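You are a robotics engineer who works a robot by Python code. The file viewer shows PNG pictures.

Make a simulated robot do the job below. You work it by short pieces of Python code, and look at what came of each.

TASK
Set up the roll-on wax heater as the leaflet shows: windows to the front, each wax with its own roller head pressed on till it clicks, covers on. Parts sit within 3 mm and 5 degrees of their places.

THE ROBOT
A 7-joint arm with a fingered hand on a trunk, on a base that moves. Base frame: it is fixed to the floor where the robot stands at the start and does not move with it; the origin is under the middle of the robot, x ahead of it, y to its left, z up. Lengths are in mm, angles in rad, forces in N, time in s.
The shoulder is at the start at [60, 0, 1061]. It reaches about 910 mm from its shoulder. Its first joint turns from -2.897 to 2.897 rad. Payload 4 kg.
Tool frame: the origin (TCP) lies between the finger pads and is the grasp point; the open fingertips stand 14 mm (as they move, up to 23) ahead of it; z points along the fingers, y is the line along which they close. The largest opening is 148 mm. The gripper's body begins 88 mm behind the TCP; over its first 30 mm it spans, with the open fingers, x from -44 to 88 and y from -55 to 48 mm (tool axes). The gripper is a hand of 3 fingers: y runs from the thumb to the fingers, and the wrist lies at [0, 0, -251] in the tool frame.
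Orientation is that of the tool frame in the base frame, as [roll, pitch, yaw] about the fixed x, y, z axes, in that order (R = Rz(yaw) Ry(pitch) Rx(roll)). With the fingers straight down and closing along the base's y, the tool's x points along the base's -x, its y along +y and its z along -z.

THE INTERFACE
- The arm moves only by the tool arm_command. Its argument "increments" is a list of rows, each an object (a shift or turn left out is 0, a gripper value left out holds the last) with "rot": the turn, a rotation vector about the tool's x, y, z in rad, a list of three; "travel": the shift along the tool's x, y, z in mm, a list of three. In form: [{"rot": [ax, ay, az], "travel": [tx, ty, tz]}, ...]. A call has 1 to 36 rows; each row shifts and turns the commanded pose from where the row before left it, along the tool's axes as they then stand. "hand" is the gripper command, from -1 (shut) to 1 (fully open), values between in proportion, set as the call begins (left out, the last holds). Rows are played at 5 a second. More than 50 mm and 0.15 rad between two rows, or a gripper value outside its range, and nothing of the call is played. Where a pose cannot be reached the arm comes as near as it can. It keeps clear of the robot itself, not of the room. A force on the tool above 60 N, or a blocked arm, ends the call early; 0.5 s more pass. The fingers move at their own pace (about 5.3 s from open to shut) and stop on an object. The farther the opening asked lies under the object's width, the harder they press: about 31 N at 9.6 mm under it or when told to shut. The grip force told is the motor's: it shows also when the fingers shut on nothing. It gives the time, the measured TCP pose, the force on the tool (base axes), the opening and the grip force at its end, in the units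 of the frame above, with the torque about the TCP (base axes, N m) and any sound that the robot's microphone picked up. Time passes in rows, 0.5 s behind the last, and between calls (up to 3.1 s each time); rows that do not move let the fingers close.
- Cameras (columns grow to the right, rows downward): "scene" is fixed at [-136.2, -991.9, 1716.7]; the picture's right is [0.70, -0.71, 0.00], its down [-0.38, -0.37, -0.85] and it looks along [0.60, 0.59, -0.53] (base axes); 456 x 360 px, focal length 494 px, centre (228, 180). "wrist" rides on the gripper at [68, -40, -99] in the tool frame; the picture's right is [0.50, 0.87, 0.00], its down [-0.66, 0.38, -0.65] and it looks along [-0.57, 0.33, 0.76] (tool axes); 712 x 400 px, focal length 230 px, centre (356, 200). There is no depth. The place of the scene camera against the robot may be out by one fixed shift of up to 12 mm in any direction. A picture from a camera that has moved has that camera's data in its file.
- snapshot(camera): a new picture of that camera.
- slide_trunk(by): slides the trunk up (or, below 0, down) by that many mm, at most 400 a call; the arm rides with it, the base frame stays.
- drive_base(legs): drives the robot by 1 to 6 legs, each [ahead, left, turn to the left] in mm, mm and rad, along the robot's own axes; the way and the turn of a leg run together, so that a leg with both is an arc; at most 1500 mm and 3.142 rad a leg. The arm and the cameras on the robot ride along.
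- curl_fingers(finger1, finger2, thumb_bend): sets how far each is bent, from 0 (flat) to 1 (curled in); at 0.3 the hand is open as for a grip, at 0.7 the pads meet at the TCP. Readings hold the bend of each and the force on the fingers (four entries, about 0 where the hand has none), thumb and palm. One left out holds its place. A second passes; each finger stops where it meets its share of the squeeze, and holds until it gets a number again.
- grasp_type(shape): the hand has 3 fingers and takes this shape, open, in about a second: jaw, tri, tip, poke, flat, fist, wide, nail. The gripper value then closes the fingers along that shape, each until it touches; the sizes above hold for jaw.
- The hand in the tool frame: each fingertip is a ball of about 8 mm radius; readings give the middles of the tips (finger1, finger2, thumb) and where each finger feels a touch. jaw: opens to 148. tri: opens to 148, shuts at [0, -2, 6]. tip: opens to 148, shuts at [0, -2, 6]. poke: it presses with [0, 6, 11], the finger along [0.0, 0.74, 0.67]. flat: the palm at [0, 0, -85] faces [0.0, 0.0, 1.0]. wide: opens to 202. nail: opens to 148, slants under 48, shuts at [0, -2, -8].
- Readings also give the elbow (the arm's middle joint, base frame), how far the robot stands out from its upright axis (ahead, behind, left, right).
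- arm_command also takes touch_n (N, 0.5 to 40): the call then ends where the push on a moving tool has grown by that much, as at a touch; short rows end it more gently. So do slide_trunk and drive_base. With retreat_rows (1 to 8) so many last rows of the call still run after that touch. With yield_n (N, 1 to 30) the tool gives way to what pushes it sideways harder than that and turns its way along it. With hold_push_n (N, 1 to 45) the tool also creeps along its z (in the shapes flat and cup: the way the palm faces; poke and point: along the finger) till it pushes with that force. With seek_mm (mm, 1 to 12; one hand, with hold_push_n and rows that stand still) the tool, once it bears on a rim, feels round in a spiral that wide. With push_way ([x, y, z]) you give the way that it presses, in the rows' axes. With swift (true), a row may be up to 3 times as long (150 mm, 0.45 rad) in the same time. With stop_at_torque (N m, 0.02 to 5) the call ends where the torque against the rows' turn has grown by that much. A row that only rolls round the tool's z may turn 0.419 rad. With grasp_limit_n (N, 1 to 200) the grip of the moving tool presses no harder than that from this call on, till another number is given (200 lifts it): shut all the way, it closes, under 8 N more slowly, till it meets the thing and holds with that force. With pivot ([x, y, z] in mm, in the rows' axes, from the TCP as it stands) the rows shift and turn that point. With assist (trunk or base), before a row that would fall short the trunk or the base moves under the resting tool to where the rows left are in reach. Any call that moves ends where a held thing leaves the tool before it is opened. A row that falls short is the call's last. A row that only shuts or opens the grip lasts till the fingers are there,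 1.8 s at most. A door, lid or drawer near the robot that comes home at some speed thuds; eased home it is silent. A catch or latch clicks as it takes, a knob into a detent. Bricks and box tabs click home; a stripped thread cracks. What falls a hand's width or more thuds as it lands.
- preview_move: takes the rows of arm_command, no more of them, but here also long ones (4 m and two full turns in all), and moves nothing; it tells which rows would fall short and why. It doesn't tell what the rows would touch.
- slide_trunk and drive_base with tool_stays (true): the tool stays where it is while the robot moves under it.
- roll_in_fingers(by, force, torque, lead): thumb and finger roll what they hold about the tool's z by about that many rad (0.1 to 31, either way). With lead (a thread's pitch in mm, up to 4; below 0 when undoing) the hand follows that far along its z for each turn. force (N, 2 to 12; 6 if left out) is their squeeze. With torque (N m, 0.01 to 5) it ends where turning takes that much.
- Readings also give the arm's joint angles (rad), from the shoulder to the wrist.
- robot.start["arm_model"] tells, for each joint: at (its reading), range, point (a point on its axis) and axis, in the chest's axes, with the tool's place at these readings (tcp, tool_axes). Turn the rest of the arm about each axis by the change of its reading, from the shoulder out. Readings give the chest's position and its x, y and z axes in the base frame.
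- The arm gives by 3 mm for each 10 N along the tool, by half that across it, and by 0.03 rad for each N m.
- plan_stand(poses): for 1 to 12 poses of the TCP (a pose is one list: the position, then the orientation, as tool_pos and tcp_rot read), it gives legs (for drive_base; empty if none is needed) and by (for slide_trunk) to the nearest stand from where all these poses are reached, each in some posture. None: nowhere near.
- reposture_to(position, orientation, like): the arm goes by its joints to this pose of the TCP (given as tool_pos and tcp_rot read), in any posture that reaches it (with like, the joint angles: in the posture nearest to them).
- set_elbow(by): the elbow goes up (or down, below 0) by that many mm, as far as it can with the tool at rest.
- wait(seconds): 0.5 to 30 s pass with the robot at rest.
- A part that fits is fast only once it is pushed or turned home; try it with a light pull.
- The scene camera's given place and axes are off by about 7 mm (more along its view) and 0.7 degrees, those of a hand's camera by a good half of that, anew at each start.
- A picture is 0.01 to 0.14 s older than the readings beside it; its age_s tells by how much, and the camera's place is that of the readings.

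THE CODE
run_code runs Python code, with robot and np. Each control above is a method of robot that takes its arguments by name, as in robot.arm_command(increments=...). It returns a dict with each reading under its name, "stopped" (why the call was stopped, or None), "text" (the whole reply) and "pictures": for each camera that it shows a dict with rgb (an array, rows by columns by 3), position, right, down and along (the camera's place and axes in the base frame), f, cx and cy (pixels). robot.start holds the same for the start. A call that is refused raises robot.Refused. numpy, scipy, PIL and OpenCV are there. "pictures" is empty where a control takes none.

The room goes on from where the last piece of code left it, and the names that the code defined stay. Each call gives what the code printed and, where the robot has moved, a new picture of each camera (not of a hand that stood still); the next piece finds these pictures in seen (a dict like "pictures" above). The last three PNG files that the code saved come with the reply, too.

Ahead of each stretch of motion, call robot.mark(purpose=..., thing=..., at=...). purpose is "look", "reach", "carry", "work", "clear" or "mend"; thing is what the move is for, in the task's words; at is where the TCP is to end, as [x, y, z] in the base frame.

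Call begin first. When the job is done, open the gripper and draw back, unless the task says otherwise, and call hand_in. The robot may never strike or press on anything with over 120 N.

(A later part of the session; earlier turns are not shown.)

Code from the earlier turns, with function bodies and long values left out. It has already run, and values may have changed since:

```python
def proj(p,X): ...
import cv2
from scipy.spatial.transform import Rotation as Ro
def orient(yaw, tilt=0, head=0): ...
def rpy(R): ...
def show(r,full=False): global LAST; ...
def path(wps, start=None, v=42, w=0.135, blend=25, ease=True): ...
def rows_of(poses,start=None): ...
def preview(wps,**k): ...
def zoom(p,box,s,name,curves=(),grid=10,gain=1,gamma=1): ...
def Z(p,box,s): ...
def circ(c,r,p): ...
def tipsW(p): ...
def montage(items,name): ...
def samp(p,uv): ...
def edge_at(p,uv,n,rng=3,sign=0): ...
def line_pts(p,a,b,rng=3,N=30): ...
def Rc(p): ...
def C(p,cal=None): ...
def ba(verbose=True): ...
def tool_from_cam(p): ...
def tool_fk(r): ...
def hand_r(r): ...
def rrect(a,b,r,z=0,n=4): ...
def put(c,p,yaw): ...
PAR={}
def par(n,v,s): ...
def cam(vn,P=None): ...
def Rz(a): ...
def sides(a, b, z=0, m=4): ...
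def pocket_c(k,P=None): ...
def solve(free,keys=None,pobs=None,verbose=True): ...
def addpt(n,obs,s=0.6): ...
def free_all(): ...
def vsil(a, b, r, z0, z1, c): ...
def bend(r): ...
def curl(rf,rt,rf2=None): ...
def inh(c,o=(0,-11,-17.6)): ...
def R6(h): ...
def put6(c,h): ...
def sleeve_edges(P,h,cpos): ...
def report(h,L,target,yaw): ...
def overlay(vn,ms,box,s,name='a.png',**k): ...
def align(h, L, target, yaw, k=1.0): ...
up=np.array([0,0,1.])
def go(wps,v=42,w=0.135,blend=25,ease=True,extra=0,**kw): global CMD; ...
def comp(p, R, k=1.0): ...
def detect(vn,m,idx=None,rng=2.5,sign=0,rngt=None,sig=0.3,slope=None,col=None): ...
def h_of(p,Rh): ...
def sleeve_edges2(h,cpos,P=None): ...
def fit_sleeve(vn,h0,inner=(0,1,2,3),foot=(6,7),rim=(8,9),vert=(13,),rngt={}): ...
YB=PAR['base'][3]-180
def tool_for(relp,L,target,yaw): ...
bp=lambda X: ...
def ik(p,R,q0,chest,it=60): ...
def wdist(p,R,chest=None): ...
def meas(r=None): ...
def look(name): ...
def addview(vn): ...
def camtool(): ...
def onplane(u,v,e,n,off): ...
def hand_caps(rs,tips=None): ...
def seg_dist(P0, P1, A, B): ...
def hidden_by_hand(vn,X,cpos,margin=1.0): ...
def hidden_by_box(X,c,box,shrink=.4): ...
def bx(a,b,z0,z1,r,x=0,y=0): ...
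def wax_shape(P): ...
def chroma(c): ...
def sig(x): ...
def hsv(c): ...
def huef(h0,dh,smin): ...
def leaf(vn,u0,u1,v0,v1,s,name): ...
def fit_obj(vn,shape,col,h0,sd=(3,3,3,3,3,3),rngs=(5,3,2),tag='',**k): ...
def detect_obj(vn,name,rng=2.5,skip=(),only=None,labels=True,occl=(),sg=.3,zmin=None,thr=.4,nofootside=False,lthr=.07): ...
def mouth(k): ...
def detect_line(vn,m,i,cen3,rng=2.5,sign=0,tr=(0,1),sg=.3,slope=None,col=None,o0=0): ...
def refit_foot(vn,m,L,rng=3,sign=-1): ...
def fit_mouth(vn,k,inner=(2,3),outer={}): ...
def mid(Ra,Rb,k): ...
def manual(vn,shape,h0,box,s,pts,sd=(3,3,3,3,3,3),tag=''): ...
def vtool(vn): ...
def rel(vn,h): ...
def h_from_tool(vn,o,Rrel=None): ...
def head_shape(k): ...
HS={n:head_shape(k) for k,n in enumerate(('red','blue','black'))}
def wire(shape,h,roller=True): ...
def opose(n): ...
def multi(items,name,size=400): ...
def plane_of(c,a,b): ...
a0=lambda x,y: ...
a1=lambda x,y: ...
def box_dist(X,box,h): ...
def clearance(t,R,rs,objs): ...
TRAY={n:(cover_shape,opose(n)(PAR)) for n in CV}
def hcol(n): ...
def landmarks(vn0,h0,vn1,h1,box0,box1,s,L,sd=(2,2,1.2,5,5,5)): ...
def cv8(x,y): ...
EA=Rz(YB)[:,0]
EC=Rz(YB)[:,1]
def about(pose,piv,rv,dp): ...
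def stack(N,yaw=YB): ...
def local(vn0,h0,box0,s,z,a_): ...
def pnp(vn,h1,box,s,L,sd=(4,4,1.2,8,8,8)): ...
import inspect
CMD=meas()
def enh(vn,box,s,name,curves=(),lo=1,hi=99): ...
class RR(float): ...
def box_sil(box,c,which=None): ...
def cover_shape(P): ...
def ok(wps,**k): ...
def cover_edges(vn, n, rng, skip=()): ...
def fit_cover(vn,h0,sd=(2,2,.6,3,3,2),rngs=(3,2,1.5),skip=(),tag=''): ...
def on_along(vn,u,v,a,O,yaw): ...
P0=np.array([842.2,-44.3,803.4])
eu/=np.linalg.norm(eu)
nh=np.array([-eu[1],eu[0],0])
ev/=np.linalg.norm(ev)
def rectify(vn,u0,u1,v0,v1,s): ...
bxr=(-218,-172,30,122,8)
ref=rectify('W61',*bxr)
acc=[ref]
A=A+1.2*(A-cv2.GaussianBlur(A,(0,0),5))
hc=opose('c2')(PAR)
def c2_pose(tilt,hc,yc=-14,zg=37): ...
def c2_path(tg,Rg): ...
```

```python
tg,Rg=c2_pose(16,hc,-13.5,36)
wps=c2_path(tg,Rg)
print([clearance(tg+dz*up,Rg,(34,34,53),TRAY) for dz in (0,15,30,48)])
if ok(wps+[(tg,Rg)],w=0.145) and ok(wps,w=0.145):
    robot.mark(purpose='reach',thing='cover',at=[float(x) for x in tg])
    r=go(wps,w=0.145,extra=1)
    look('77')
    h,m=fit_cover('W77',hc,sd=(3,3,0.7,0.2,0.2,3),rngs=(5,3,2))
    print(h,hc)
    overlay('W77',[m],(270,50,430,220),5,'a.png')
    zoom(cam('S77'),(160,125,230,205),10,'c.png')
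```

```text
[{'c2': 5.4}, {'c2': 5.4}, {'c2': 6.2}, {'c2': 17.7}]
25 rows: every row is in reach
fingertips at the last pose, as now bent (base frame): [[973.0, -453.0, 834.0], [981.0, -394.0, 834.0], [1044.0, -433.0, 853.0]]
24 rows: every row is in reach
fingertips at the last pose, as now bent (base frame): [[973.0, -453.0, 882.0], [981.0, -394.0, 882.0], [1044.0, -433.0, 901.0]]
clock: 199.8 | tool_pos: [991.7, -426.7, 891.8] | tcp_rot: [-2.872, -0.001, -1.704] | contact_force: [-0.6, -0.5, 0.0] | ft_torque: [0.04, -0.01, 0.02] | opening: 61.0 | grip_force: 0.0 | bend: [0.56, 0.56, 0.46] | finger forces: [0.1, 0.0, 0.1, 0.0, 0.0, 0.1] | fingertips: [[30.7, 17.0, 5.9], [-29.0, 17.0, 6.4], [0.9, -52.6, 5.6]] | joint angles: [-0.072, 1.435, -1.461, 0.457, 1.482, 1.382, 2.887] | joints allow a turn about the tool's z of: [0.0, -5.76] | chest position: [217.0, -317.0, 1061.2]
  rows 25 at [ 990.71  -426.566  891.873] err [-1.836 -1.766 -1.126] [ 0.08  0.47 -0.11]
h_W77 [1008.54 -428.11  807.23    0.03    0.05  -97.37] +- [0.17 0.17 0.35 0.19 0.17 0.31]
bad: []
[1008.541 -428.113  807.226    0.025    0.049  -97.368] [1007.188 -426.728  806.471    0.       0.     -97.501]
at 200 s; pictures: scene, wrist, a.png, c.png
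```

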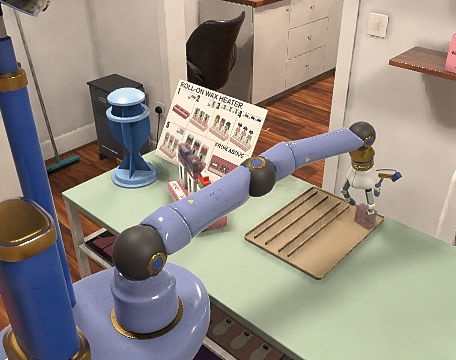

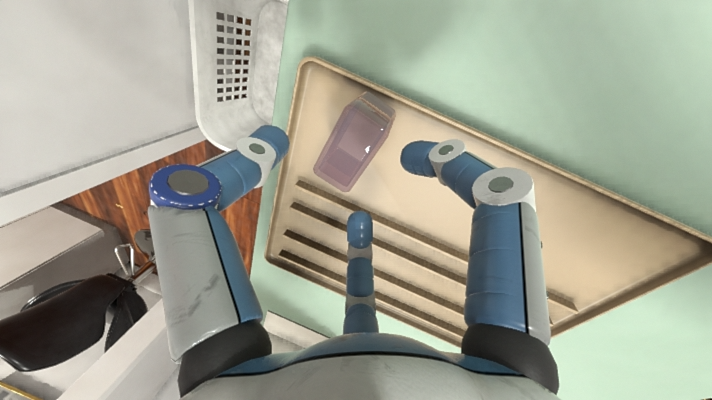

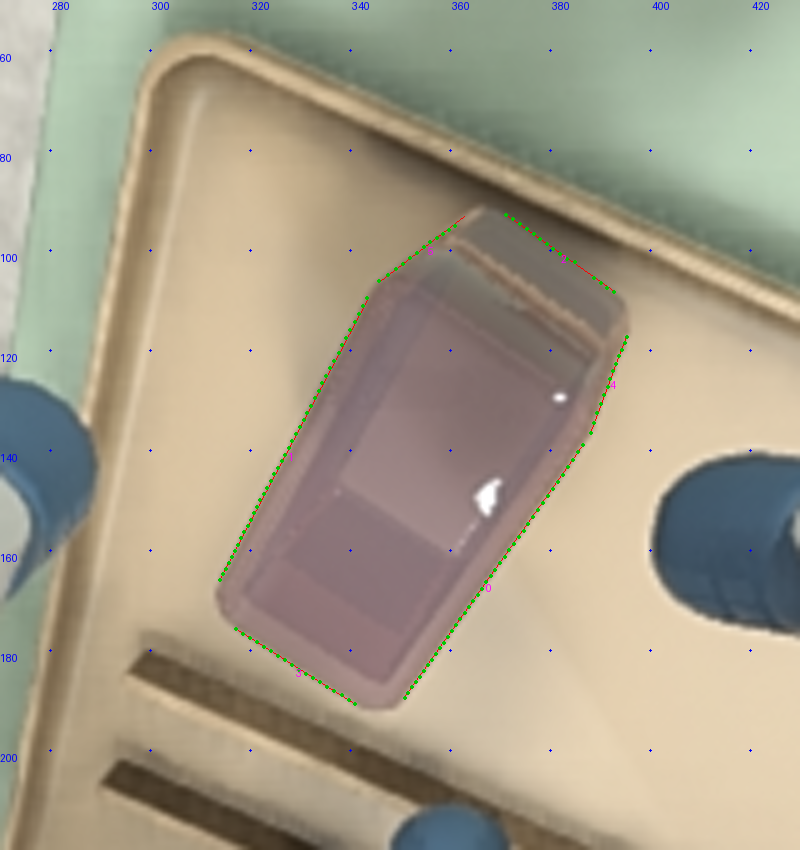

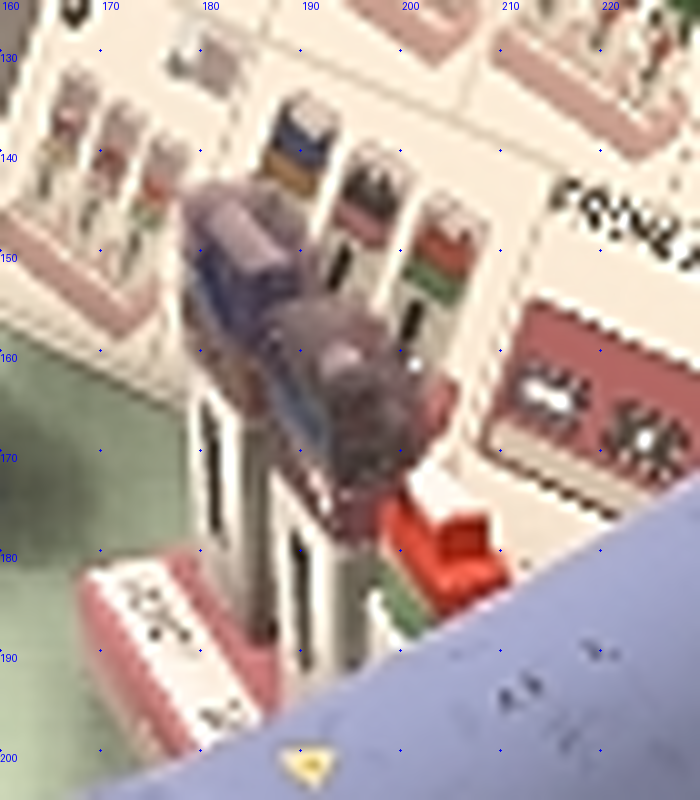

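```python
hc=np.array([h[0],h[1],806.5,0,0,h[5]])
tg,Rg=c2_pose(16.3,hc,-13.5,35)
p,R=comp(tg,Rg,0.7)
wps=[(p+24*up,R),(p,R)]
if ok(wps,v=14,blend=8):
    r=go(wps,v=14,blend=8,extra=0)
    r=curl(24,41)
    look('78')
    h,m=fit_cover('W78',hc,sd=(3,3,0.7,.3,.3,3),rngs=(5,3,2))
    t_,R_=vtool('W78');print(h,R_.T@(put6(np.array([0,0,35.]),h)-t_))
    overlay('W78',[m],(280,80,430,250),5,'a.png')
```

```text
6 rows: every row is in reach
fingertips at the last pose, as now bent (base frame): [[976.0, -454.0, 834.0], [983.0, -395.0, 834.0], [1046.0, -433.0, 853.0]]
clock: 201.5 | tool_pos: [994.4, -426.0, 844.2] | tcp_rot: [-2.858, 0.002, -1.703] | contact_force: [-0.6, 0.0, -0.3] | ft_torque: [-0.03, -0.03, 0.03] | opening: 61.0 | grip_force: 0.0 | bend: [0.56, 0.56, 0.46] | finger forces: [0.1, 0.0, 0.1, 0.0, 0.1, 0.0] | fingertips: [[30.7, 17.0, 5.9], [-29.0, 17.0, 6.4], [0.9, -52.6, 5.6]] | joint angles: [-0.103, 1.494, -1.417, 0.529, 1.485, 1.288, 2.841] | joints allow a turn about the tool's z of: [0.175, -5.76] | chest position: [217.0, -317.3, 1061.2]
  rows 6 at [ 993.867 -426.029  843.755] err [-1.299 -1.048 -0.983] [ 0.2   0.34 -0.27]
clock: 202.3 | tool_pos: [994.4, -425.9, 844.4] | tcp_rot: [-2.858, 0.002, -1.703] | contact_force: [0.0, -0.6, 1.1] | mean force: [0.14, 0.11, 0.03] | ft_torque: [-0.02, -0.01, -0.01] | opening: 42.5 | grip_force: 0.1 | bend: [0.61, 0.61, 0.52] | finger forces: [0.1, 0.1, 0.0, 0.0, 0.0, 0.0] | fingertips: [[20.2, 11.7, 5.8], [-21.8, 12.0, 5.3], [0.5, -41.5, 5.9]] | joint angles: [-0.103, 1.494, -1.417, 0.531, 1.485, 1.29, 2.841] | chest position: [217.0, -317.1, 1061.2]
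h_W78 [1008.59 -426.95  807.29    0.      0.05  -97.32] +- [0.19 0.16 0.26 0.27 0.22 0.28]
bad: [(('W78', 'h_W78@W78', 3), 0.94)]
[1008.589 -426.946  807.293    0.       0.051  -97.321] [ -0.946 -13.766   5.691]
at 202 s; pictures: scene, wrist, a.png
```

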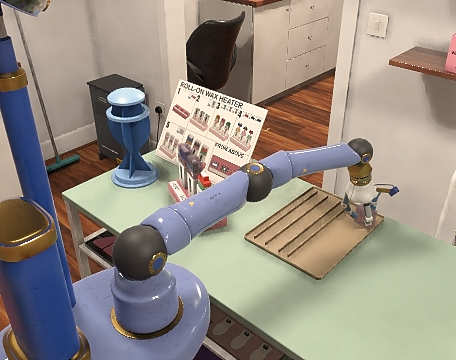

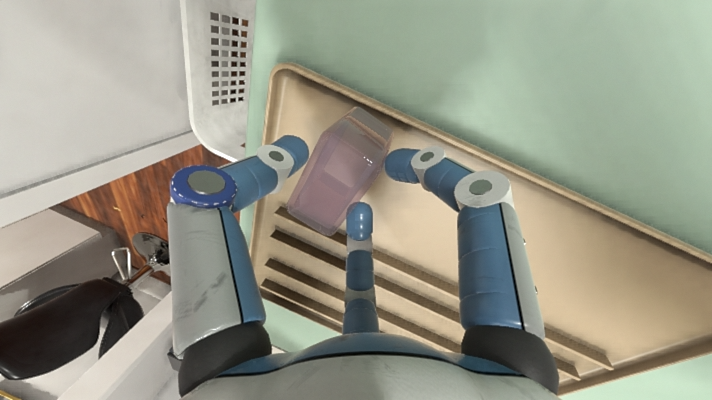

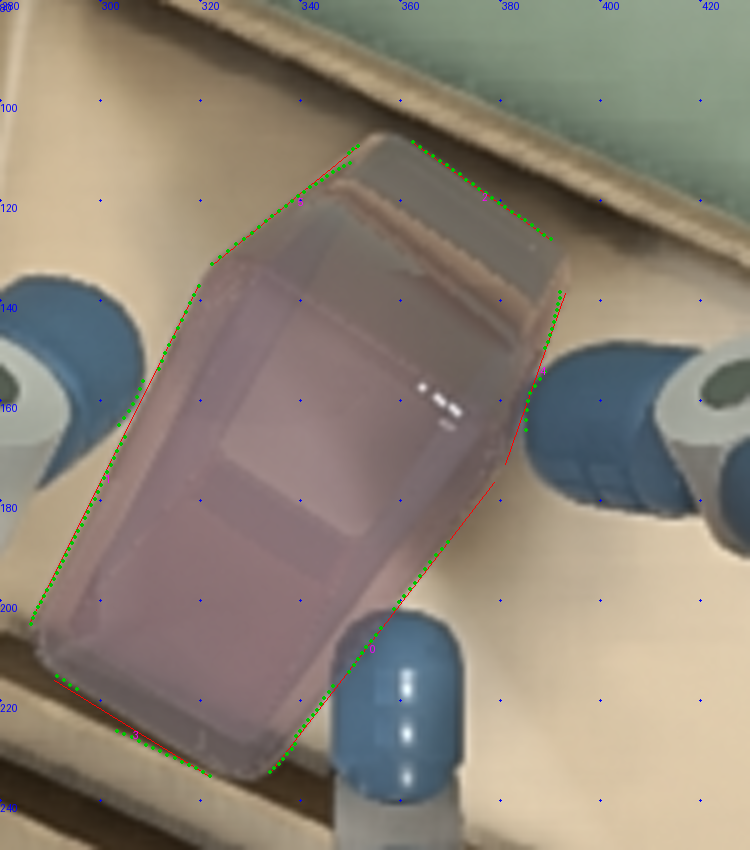

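```python
r=curl(16,33.5)
look('79')
h,m=fit_cover('W79',h,sd=(3,3,1,1,4,3),rngs=(6,4,3,2))
RL=rel('W79',h);print(h,RL[0])
overlay('W79',[m],(280,80,430,250),5,'a.png')
hR,mR=fit_obj('W73',HS['red'],hcol('red'),np.r_[668.6,-81,948.5,0,0,YB],sd=(3,3,.5,.5,.5,2),rngs=(3,2))
hR2,mR2=fit_obj('W51',HS['red'],hcol('red'),np.r_[668.6,-81,948.5,0,0,YB],sd=(3,3,.5,.5,.5,2),rngs=(3,2),tag='r')
overlay('W51',[mR2],(260,190,340,300),7,'b.png')
```

```text
clock: 203.6 | tool_pos: [994.5, -426.1, 844.3] | tcp_rot: [-2.858, 0.004, -1.705] | contact_force: [0.1, 1.1, 2.2] | mean force: [-0.43, 0.03, 1.15] | ft_torque: [0.04, 0.05, -0.01] | opening: 31.8 | grip_force: 13.9 | bend: [0.67, 0.66, 0.56] | finger forces: [6.7, 8.1, 0.0, 0.1, 13.9, 0.0] | fingertips: [[10.9, 9.9, 3.3], [-13.1, 9.8, 4.5], [-0.2, -35.0, 6.3]] | touch: [[12.1, 5.0, 12.2], [-13.0, 4.9, 12.9], [-0.4, -31.4, 5.1]] | joint angles: [-0.103, 1.494, -1.417, 0.529, 1.485, 1.292, 2.841] | chest position: [216.8, -317.1, 1061.2]
h_W79 [1010.37 -427.49  807.76   -0.43   -2.94  -97.76] +- [0.28 0.2  0.25 0.46 0.34 0.27]
bad: [(('W79', 'h_W79@W79', 3), 0.7)]
[1010.366 -427.49   807.759   -0.434   -2.937  -97.761] [-0.922 -5.443 39.527]
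h_W73 [ 668.66  -80.27  948.83   -0.06    0.19 -111.08] +- [0.53 1.45 0.48 0.49 0.43 0.63]
bad: [(('W73', 'h_W73@W73', 5), 0.61), (('W73', 'h_W73@W73', 16), 0.66)]
h_W51r [ 669.24  -78.52  948.83   -0.22    0.05 -111.52] +- [0.14 0.53 0.43 0.37 0.36 0.44]
bad: [(('W51', 'h_W51r@W51', 0), 0.64), (('W51', 'h_W51r@W51', 2), 0.97), (('W51', 'h_W51r@W51', 11), 0.6), (('W51', 'h_W51r@W51', 15), 0.7)]
at 204 s; pictures: scene, wrist, a.png, b.png
```

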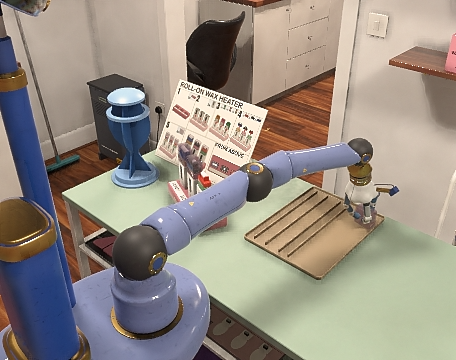

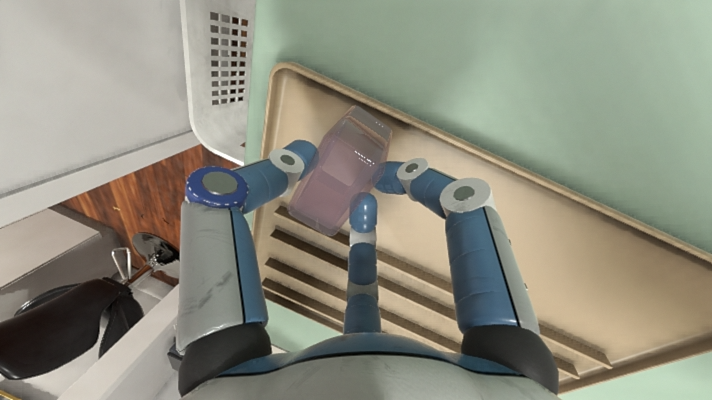

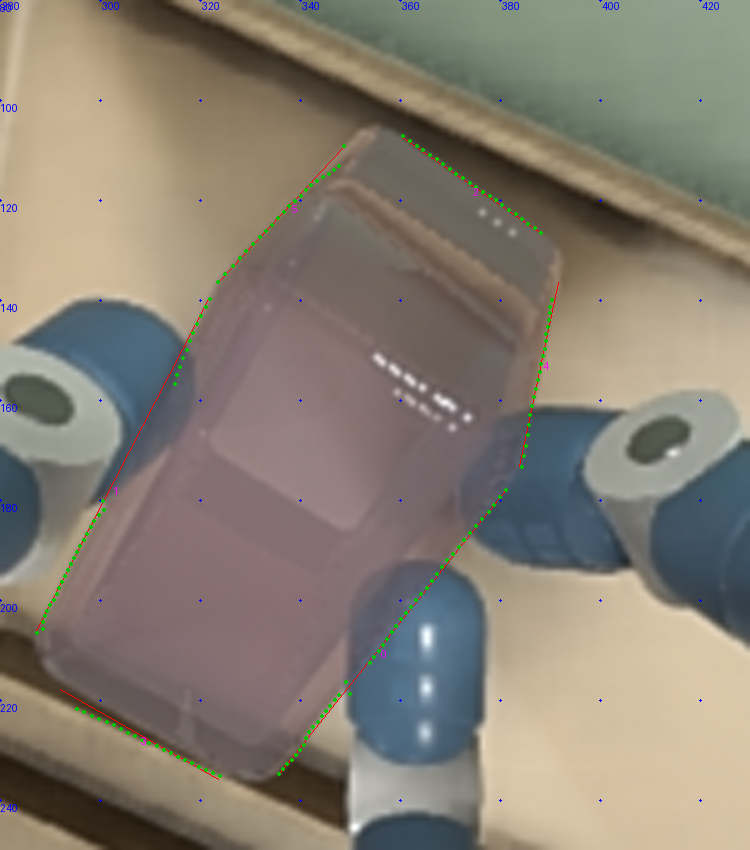

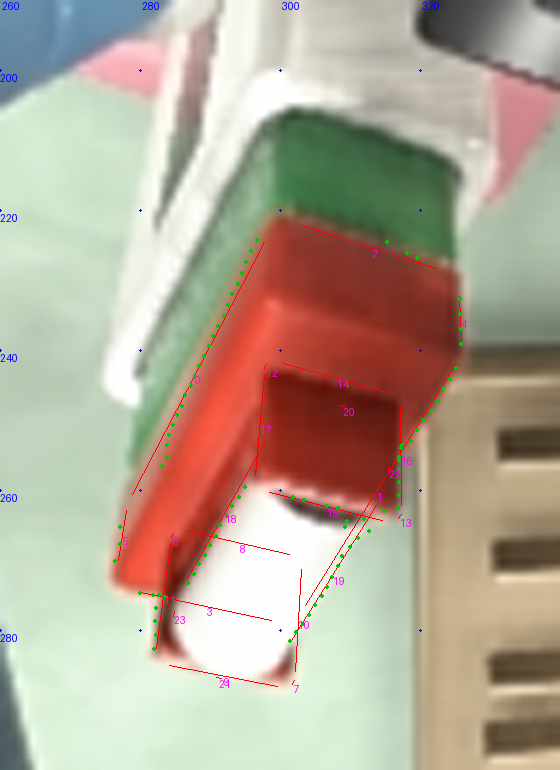

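```python
TG=np.array([668.7,-80.2,928.]);YT=-111.3+180
pT,RT=tool_for(RL,0,TG,YT);print(pT,wdist(pT+60*up,RT),np.degrees(Ro.from_matrix(RT@CMD[1].T).as_rotvec()))
assert Ro.from_matrix(RT@CMD[1].T).as_rotvec()[2]>0
wps=[(CMD[0]+np.array([-6,2,40]),CMD[1]),((900,-330,1000),mid(CMD[1],RT,0.42)),(pT+np.array([45,-50,100]),mid(CMD[1],RT,0.92)),(pT+np.array([0,0,78]),RT),(pT+61*up,RT)]
if ok(wps,w=0.145,blend=20):
    robot.mark(purpose='carry',thing='cover',at=[float(x) for x in pT])
    r=go(wps,w=0.145,blend=20,extra=1)
    look('80')
    h0=h_from_tool('W80',*RL);report(h0,0,TG,YT)
    h,m=fit_cover('W80',h0,rngs=(4,3,2,1.5));report(h,0,TG,YT);print('roll,pitch',Rz(YB).T[:2,:2]@h[3:5])
    overlay('W80',[m],(280,60,430,250),5,'a.png')
    zoom(cam('W80'),(320,70,430,190),8,'b.png',stack(TG+20*up,YT))
    zoom(cam('S80'),(165,125,235,205),10,'c.png')
```

```text
[682.491 -84.391 965.217] 547.7921480806721 [ -4.673   1.534 166.087]
23 rows: every row is in reach
fingertips at the last pose, as now bent (base frame): [[695.0, -78.0, 1022.0], [686.0, -100.0, 1021.0], [650.0, -72.0, 1030.0]]
clock: 208.6 | tool_pos: [681.2, -85.8, 1027.6] | tcp_rot: [-2.907, 0.003, 1.203] | contact_force: [-0.1, -0.5, 0.4] | ft_torque: [0.0, 0.0, 0.01] | opening: 31.6 | grip_force: 12.9 | bend: [0.67, 0.66, 0.56] | finger forces: [6.3, 7.2, 0.1, 0.1, 13.7, 0.1] | fingertips: [[10.9, 9.9, 3.3], [-11.8, 10.5, 5.4], [-0.2, -35.0, 6.3]] | touch: [[12.1, 4.0, 10.4], [-13.2, 4.9, 12.0], [0.5, -29.7, 5.5]] | joint angles: [-1.157, 0.822, -1.271, 1.422, 0.841, 1.684, 0.269] | joints allow a turn about the tool's z of: [2.793, -3.665] | chest position: [216.9, -316.8, 1060.6]
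  rows 24 at [ 681.34   -85.685 1027.434] err [-1.151 -1.294  1.217] [0.1  0.18 0.12]
foot [667.425 -81.457 990.267] off target (along, across, up) [-1.635  0.731 62.267] tilt [0.099 0.178] yaw off 0.11655711166032745
h_W80 [666.24 -81.08 988.91   0.62   2.37  68.51] +- [0.23 0.2  0.22 0.47 0.32 0.26]
bad: []
foot [666.238 -81.079 988.913] off target (along, across, up) [-1.713  1.974 60.913] tilt [0.621 2.373] yaw off -0.18575944219236362
roll,pitch [-2.436 -0.287]
at 209 s; pictures: scene, wrist, a.png, b.png, c.png
```

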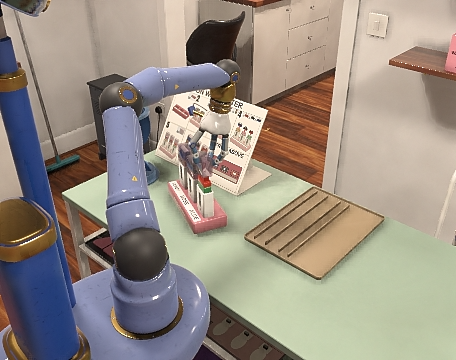

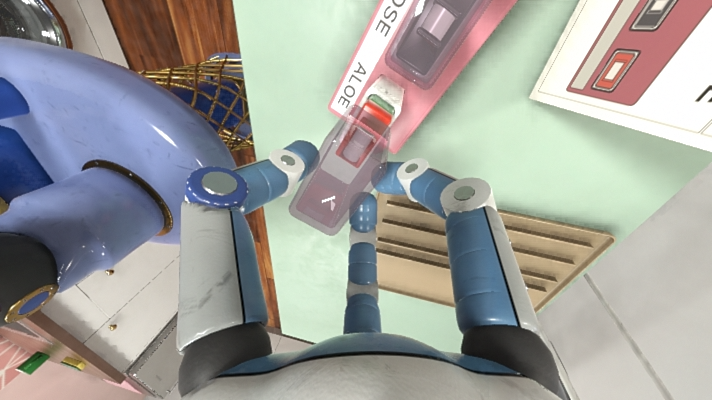

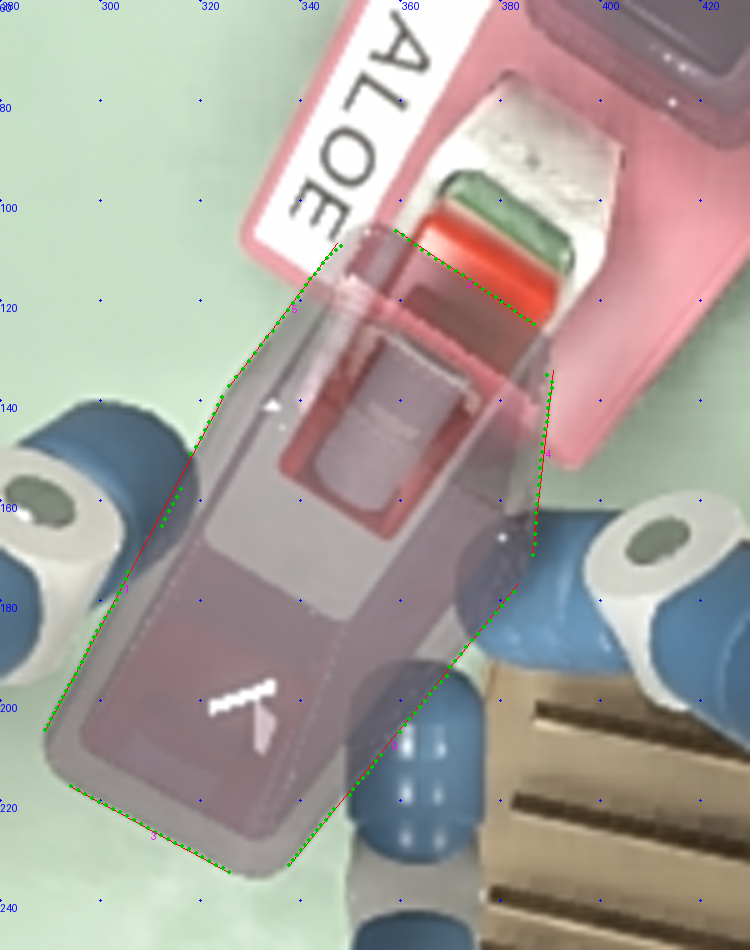

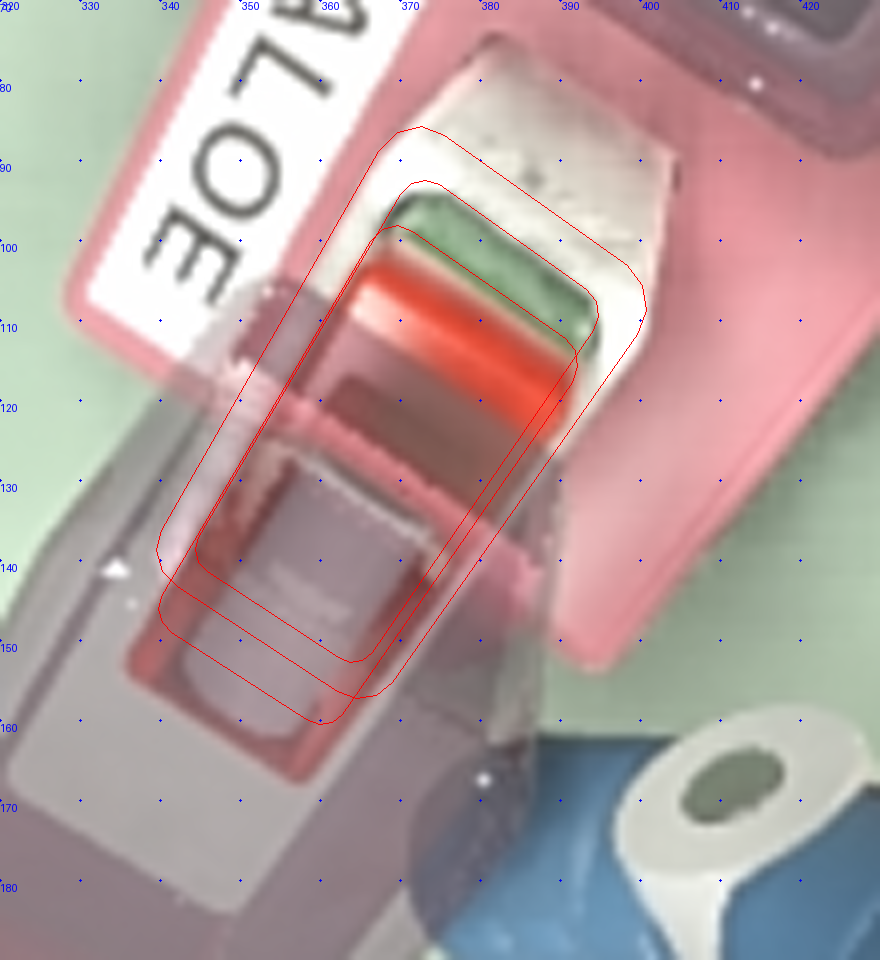

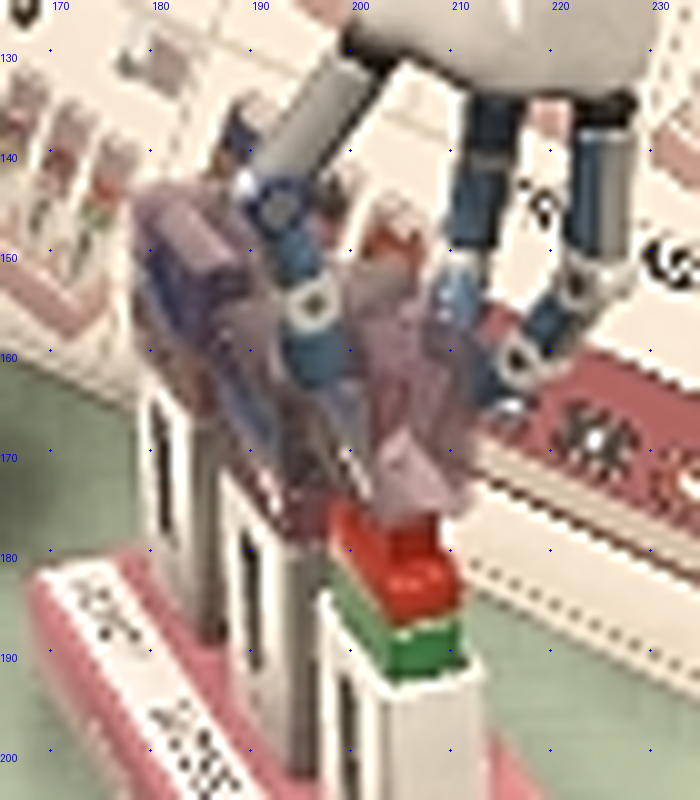

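```python
RL=rel('W80',h);TG=TG+1.1*EA
p,R=align(h,0,TG+38.5*up,YT)
r=go([(p+13*up,R),(p,R)],v=6,blend=4,ease=False,extra=1)
look('81')
h0=h_from_tool('W81',*RL);report(h0,0,TG,YT)
h,m=fit_cover('W81',h0,rngs=(2,1.5));report(h,0,TG,YT)
overlay('W81',[m],(280,60,430,250),5,'a.png')
zoom(cam('W81'),(310,80,410,195),8,'b.png',stack(TG+20*up,YT)+wire(HS['red'],np.r_[TG+20.5*up,0,0,YT])[1:2]+[put6(rrect(51,25.6,1,0),h)])
zoom(cam('W81'),(310,80,410,195),8,'c.png')
```

```text
clock: 209.6 | tool_pos: [681.9, -85.1, 1006.9] | tcp_rot: [-2.95, -0.002, 1.203] | contact_force: [0.6, -0.2, -0.5] | ft_torque: [0.0, 0.03, -0.04] | opening: 31.6 | grip_force: 13.7 | bend: [0.67, 0.66, 0.56] | finger forces: [6.2, 7.2, 0.1, 0.0, 13.5, 0.0] | fingertips: [[10.9, 9.9, 3.3], [-11.8, 10.5, 5.4], [-0.2, -35.0, 6.3]] | touch: [[11.3, 3.6, 10.1], [-12.7, 4.7, 10.7], [-0.8, -29.6, 4.8]] | joint angles: [-1.192, 0.831, -1.271, 1.489, 0.848, 1.595, 0.253] | joints allow a turn about the tool's z of: [2.967, -3.665] | chest position: [217.0, -317.0, 1060.5]
  rows 5 at [ 681.808  -85.083 1007.183] err [-1.194 -1.003  2.705] [ 0.11  0.19 -0.08]
foot [668.312 -80.887 968.025] off target (along, across, up) [ 0.319  0.111 40.025] tilt [0.012 0.008] yaw off -0.20302952148540498
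h_W81 [668.31 -80.51 967.88   0.87  -0.12  68.42] +- [0.26 0.22 0.22 0.49 0.36 0.27]
bad: []
foot [668.307 -80.509 967.877] off target (along, across, up) [ 0.67   0.253 39.877] tilt [ 0.867 -0.116] yaw off -0.28162940152749627
at 210 s; pictures: scene, wrist, a.png, b.png, c.png
```

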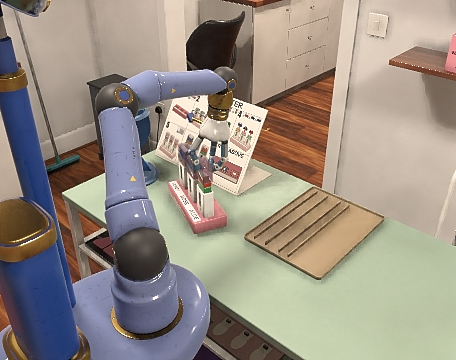

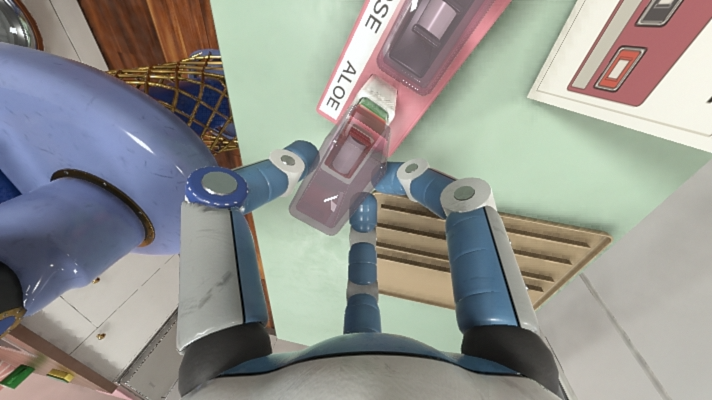

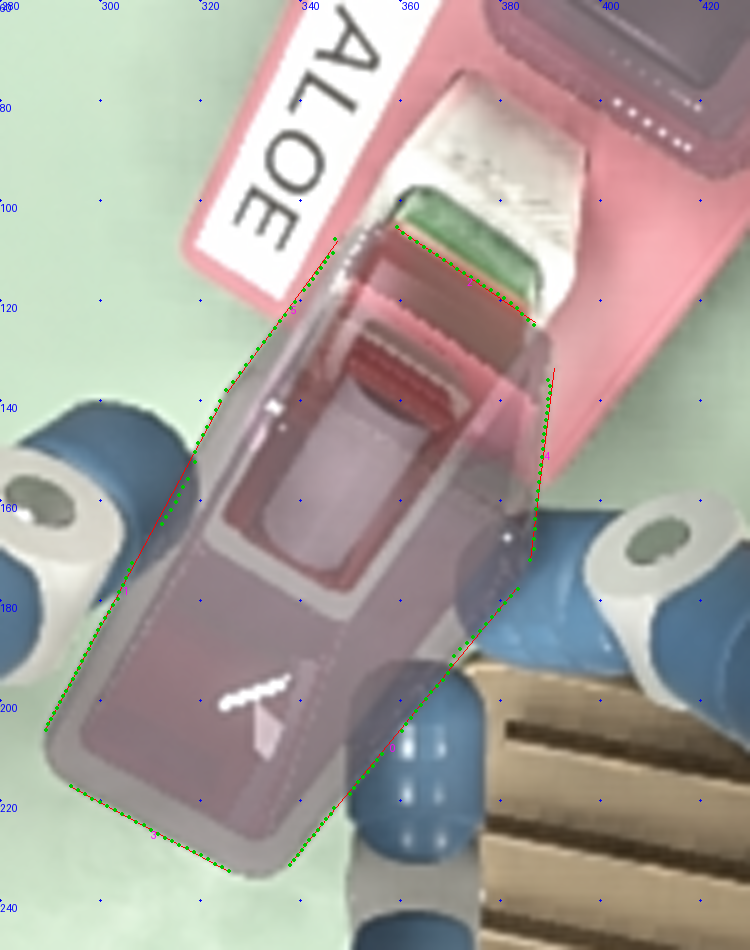

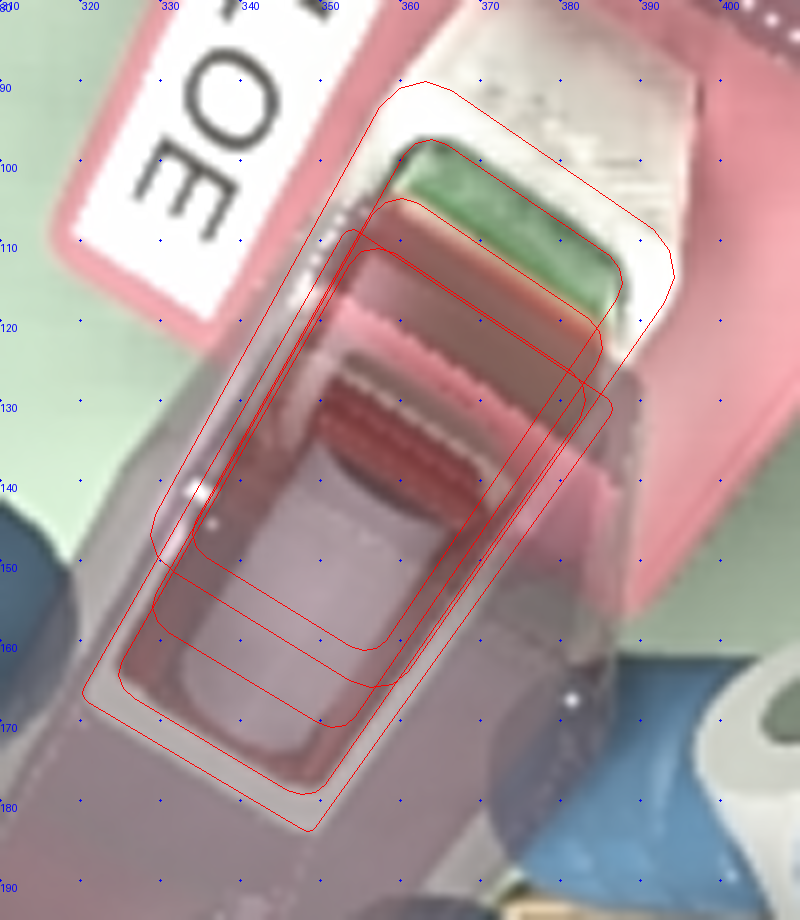

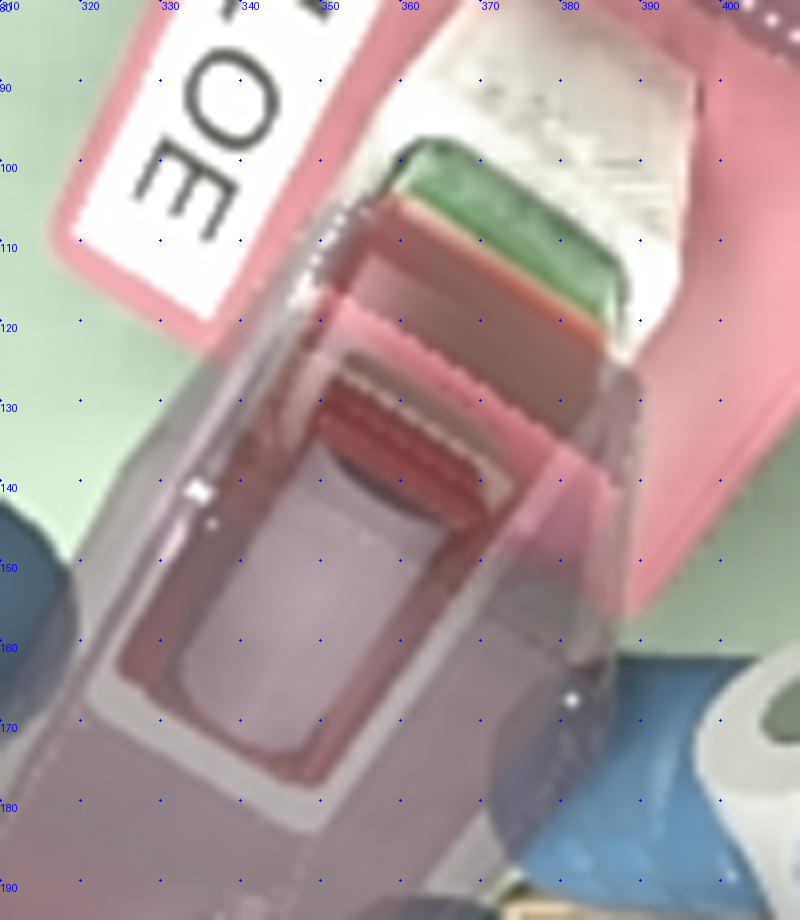

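```python
p=CMD[0].copy()
r=go([(p-12*up,CMD[1])],v=2.4,blend=0,ease=False,extra=0)
f=np.array(r['contact_force'])
if f[2]<2.5:
    r=go([(p-24*up,CMD[1])],v=3,blend=0,ease=False,extra=0);f=np.array(r['contact_force'])
if f[2]<2.5:
    r=go([(p-37*up,CMD[1])],v=3.5,blend=0,ease=False,extra=2)
look('82')
h0=h_from_tool('W82',*RL);report(h0,0,TG,YT)
zoom(cam('W82'),(280,70,410,240),6,'a.png')
zoom(cam('S82'),(165,135,235,215),10,'c.png')
```

```text
clock: 210.9 | tool_pos: [682.4, -85.0, 993.6] | tcp_rot: [-2.95, -0.003, 1.203] | contact_force: [0.7, 0.4, -0.7] | ft_torque: [0.05, -0.01, -0.02] | opening: 31.6 | grip_force: 13.8 | bend: [0.67, 0.66, 0.56] | finger forces: [6.6, 7.0, 0.1, 0.0, 13.7, 0.1] | fingertips: [[10.9, 9.9, 3.3], [-11.8, 10.5, 5.4], [-0.2, -35.0, 6.3]] | touch: [[11.1, 3.8, 9.5], [-14.0, 4.3, 10.3], [-0.1, -30.0, 3.9]] | joint angles: [-1.19, 0.843, -1.257, 1.511, 0.859, 1.566, 0.241] | joints allow a turn about the tool's z of: [2.967, -3.665] | chest position: [217.0, -316.9, 1060.6]
  rows 5 at [682.392 -85.227 993.202] err [-0.609 -1.146  0.724] [ 0.16  0.19 -0.15]
clock: 212.0 | tool_pos: [683.5, -84.9, 981.8] | tcp_rot: [-2.947, -0.002, 1.201] | contact_force: [-0.8, 0.1, -0.7] | ft_torque: [-0.03, 0.01, 0.0] | opening: 31.6 | grip_force: 13.7 | bend: [0.67, 0.66, 0.56] | finger forces: [6.4, 7.0, 0.0, 0.0, 13.7, 0.0] | fingertips: [[10.9, 9.9, 3.3], [-11.8, 10.5, 5.4], [-0.2, -35.0, 6.3]] | touch: [[10.0, 3.3, 10.3], [-13.0, 5.4, 11.0], [0.4, -30.1, 4.7]] | joint angles: [-1.187, 0.855, -1.241, 1.527, 0.867, 1.543, 0.234] | joints allow a turn about the tool's z of: [2.967, -3.665] | chest position: [216.9, -317.0, 1060.5]
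  rows 4 at [683.05  -85.203 982.103] err [ 0.048 -1.123  1.624] [ 0.12  0.3  -0.19]
clock: 213.5 | tool_pos: [683.8, -84.1, 971.7] | tcp_rot: [-2.949, -0.005, 1.202] | contact_force: [1.2, 0.0, 5.7] | mean force: [0.92, 0.83, 5.21] | ft_torque: [-0.02, 0.07, -0.02] | opening: 31.0 | grip_force: 14.8 | bend: [0.67, 0.66, 0.55] | finger forces: [6.6, 8.2, 0.0, 0.1, 14.4, 0.0] | fingertips: [[10.6, 9.2, 4.3], [-11.8, 10.5, 5.4], [-0.2, -35.0, 6.3]] | touch: [[10.8, 4.2, 10.6], [-12.0, 2.9, 12.0], [-0.2, -30.7, 4.8]] | joint angles: [-1.187, 0.862, -1.227, 1.545, 0.876, 1.517, 0.225] | joints allow a turn about the tool's z of: [2.967, -3.665] | chest position: [216.7, -317.1, 1060.6]
  rows 6 at [682.785 -84.024 971.308] err [-0.217  0.057  3.829] [ 0.25  0.15 -0.14]
foot [669.319 -79.712 932.152] off target (along, across, up) [ 1.78  -0.401  4.152] tilt [ 0.16  -0.031] yaw off -0.26144500680953797
at 214 s; pictures: scene, wrist, a.png, c.png
```

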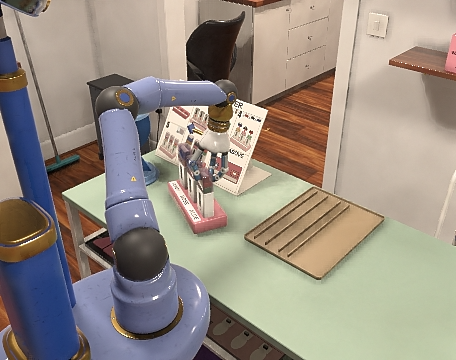

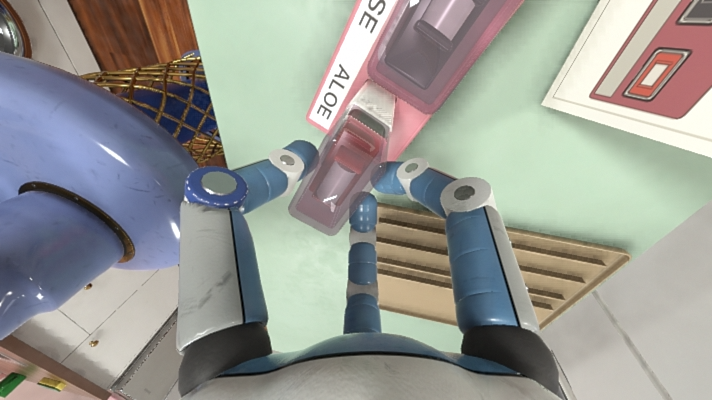

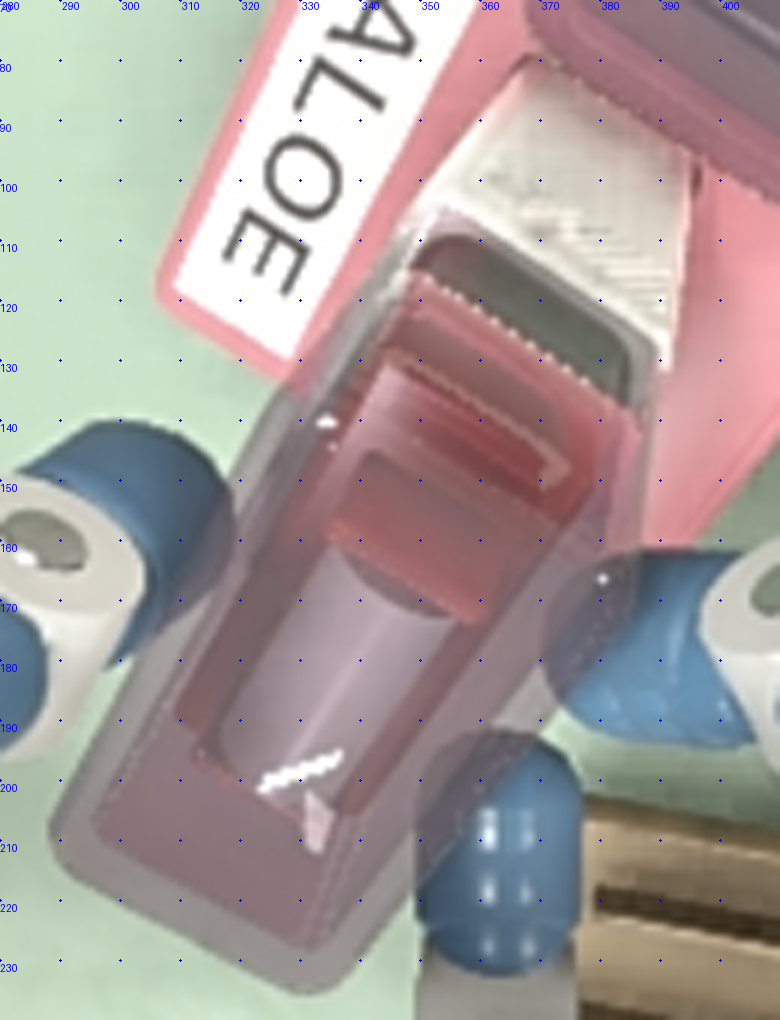

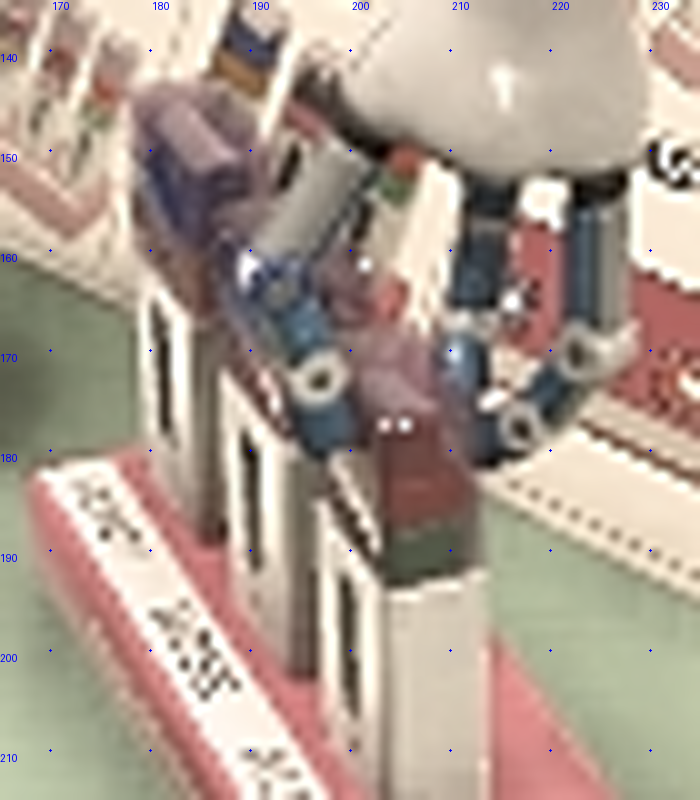

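```python
def avg(vs): 
    L=[np.asarray(cam(v)['rgb'],np.float32) for v in vs];return np.mean([a/a[198:212,206:211].mean((0,1))*200 for a in L],0)
A0=avg(['S56','S57','S58','S59','S60','S61','S65','S66','S67','S68','S69'])
L=[np.asarray(robot.snapshot(camera='scene')['pictures']['scene']['rgb'],np.float32) for _ in range(4)]
A1=np.mean([a/a[198:212,206:211].mean((0,1))*200 for a in L],0)
np.set_printoptions(linewidth=200)
print(A0[188:198,202:215,1].round(0));print(A1[188:198,202:215,1].round(0))
c=cam('S82')
for nm,a,z in [('rim inner',25.6,928),('rim outer',29.7,928),('cover on rim',28.8,928),('cover +3.5',28.8,931.5),('head foot',24.8,948.5)]:
    print(nm,[proj(c,np.r_[TG[:2],z]+a*EA+b*EC).round(2) for b in (-8,0,8)])
print(A0[183:190,202:213,1].round(0))
zoom({'rgb':A0},(192,168,220,204),22,'a.png',grid=5);zoom({'rgb':A1},(192,168,220,204),22,'b.png',grid=5);montage(['a.png','b.png'],'c.png')
```

```text
[[116.  87. 164. 217. 123. 112. 107. 108. 101. 132. 126. 124. 123.]
 [103.  88. 107. 118. 114. 117. 115. 111. 106. 195. 118. 119. 122.]
 [ 88.  86. 111. 114. 121. 120. 116. 111. 101. 164. 194. 106. 114.]
 [ 90.  82. 107. 114. 120. 116. 107.  98.  86.  98. 255. 161. 115.]
 [156.  70.  84.  96.  95.  96.  88. 135. 183. 249. 255. 197. 110.]
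 [184. 198. 111. 181. 198. 255. 255. 255. 249. 220. 221. 158. 116.]
 [140. 197. 253. 255. 252. 219. 213. 206. 209. 212. 220. 159. 114.]
 [140. 177. 211. 205. 213. 209. 210. 205. 209. 211. 218. 189. 114.]
 [145. 179. 207. 204. 211. 209. 209. 204. 209. 209. 214. 184. 112.]
 [146. 175. 205. 205. 210. 209. 208. 207. 207. 206. 212. 194. 106.]]
[[193.  61.  79. 106. 105.  86.  86.  84.  81.  92. 109. 152. 178.]
 [223.  73.  75.  86.  85.  87.  88.  87.  82.  92. 113. 154. 181.]
 [107.  73.  77.  86.  87.  88.  89.  86.  81.  96. 117. 150. 179.]
 [ 74.  59.  76.  85.  88.  86.  84.  79.  70.  86. 129. 153. 178.]
 [139.  83.  68.  78.  74.  73.  68. 101. 103. 158. 220. 211. 176.]
 [219.  94.  69.  87. 107. 193. 222. 232. 248. 203. 205. 185. 183.]
 [232. 168. 222. 239. 247. 214. 201. 194. 187. 203. 203. 194. 180.]
 [221. 151. 191. 190. 208. 202. 197. 196. 193. 203. 203. 195. 179.]
 [221. 159. 200. 198. 208. 204. 204. 202. 202. 202. 202. 199. 179.]
 [224. 164. 193. 196. 206. 204. 203. 201. 202. 199. 201. 190. 174.]]
rim inner [array([205.52, 194.12]), array([208.09, 193.51]), array([210.65, 192.9 ])]
rim outer [array([206.03, 194.84]), array([208.61, 194.23]), array([211.17, 193.62])]
cover on rim [array([205.92, 194.68]), array([208.49, 194.07]), array([211.06, 193.46])]
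cover +3.5 [array([205.89, 193.67]), array([208.47, 193.06]), array([211.03, 192.45])]
head foot [array([205.24, 188.04]), array([207.82, 187.43]), array([210.4 , 186.83])]
[[ 57.  44. 116.  91. 100.  61.  55.  55.  52. 110. 176.]
 [ 85.  39.  66.  58.  57.  57.  54.  52.  56. 109. 111.]
 [131.  57.  64.  60.  58.  57.  58.  54.  63. 115. 117.]
 [ 95.  84.  65.  59.  58.  64.  66. 107. 145. 126. 127.]
 [100.  72.  79.  82. 137. 199. 173. 174. 118. 130. 130.]
 [116.  87. 164. 217. 123. 112. 107. 108. 101. 132. 126.]
 [103.  88. 107. 118. 114. 117. 115. 111. 106. 195. 118.]]
at 214 s; pictures: a.png, b.png, c.png
```

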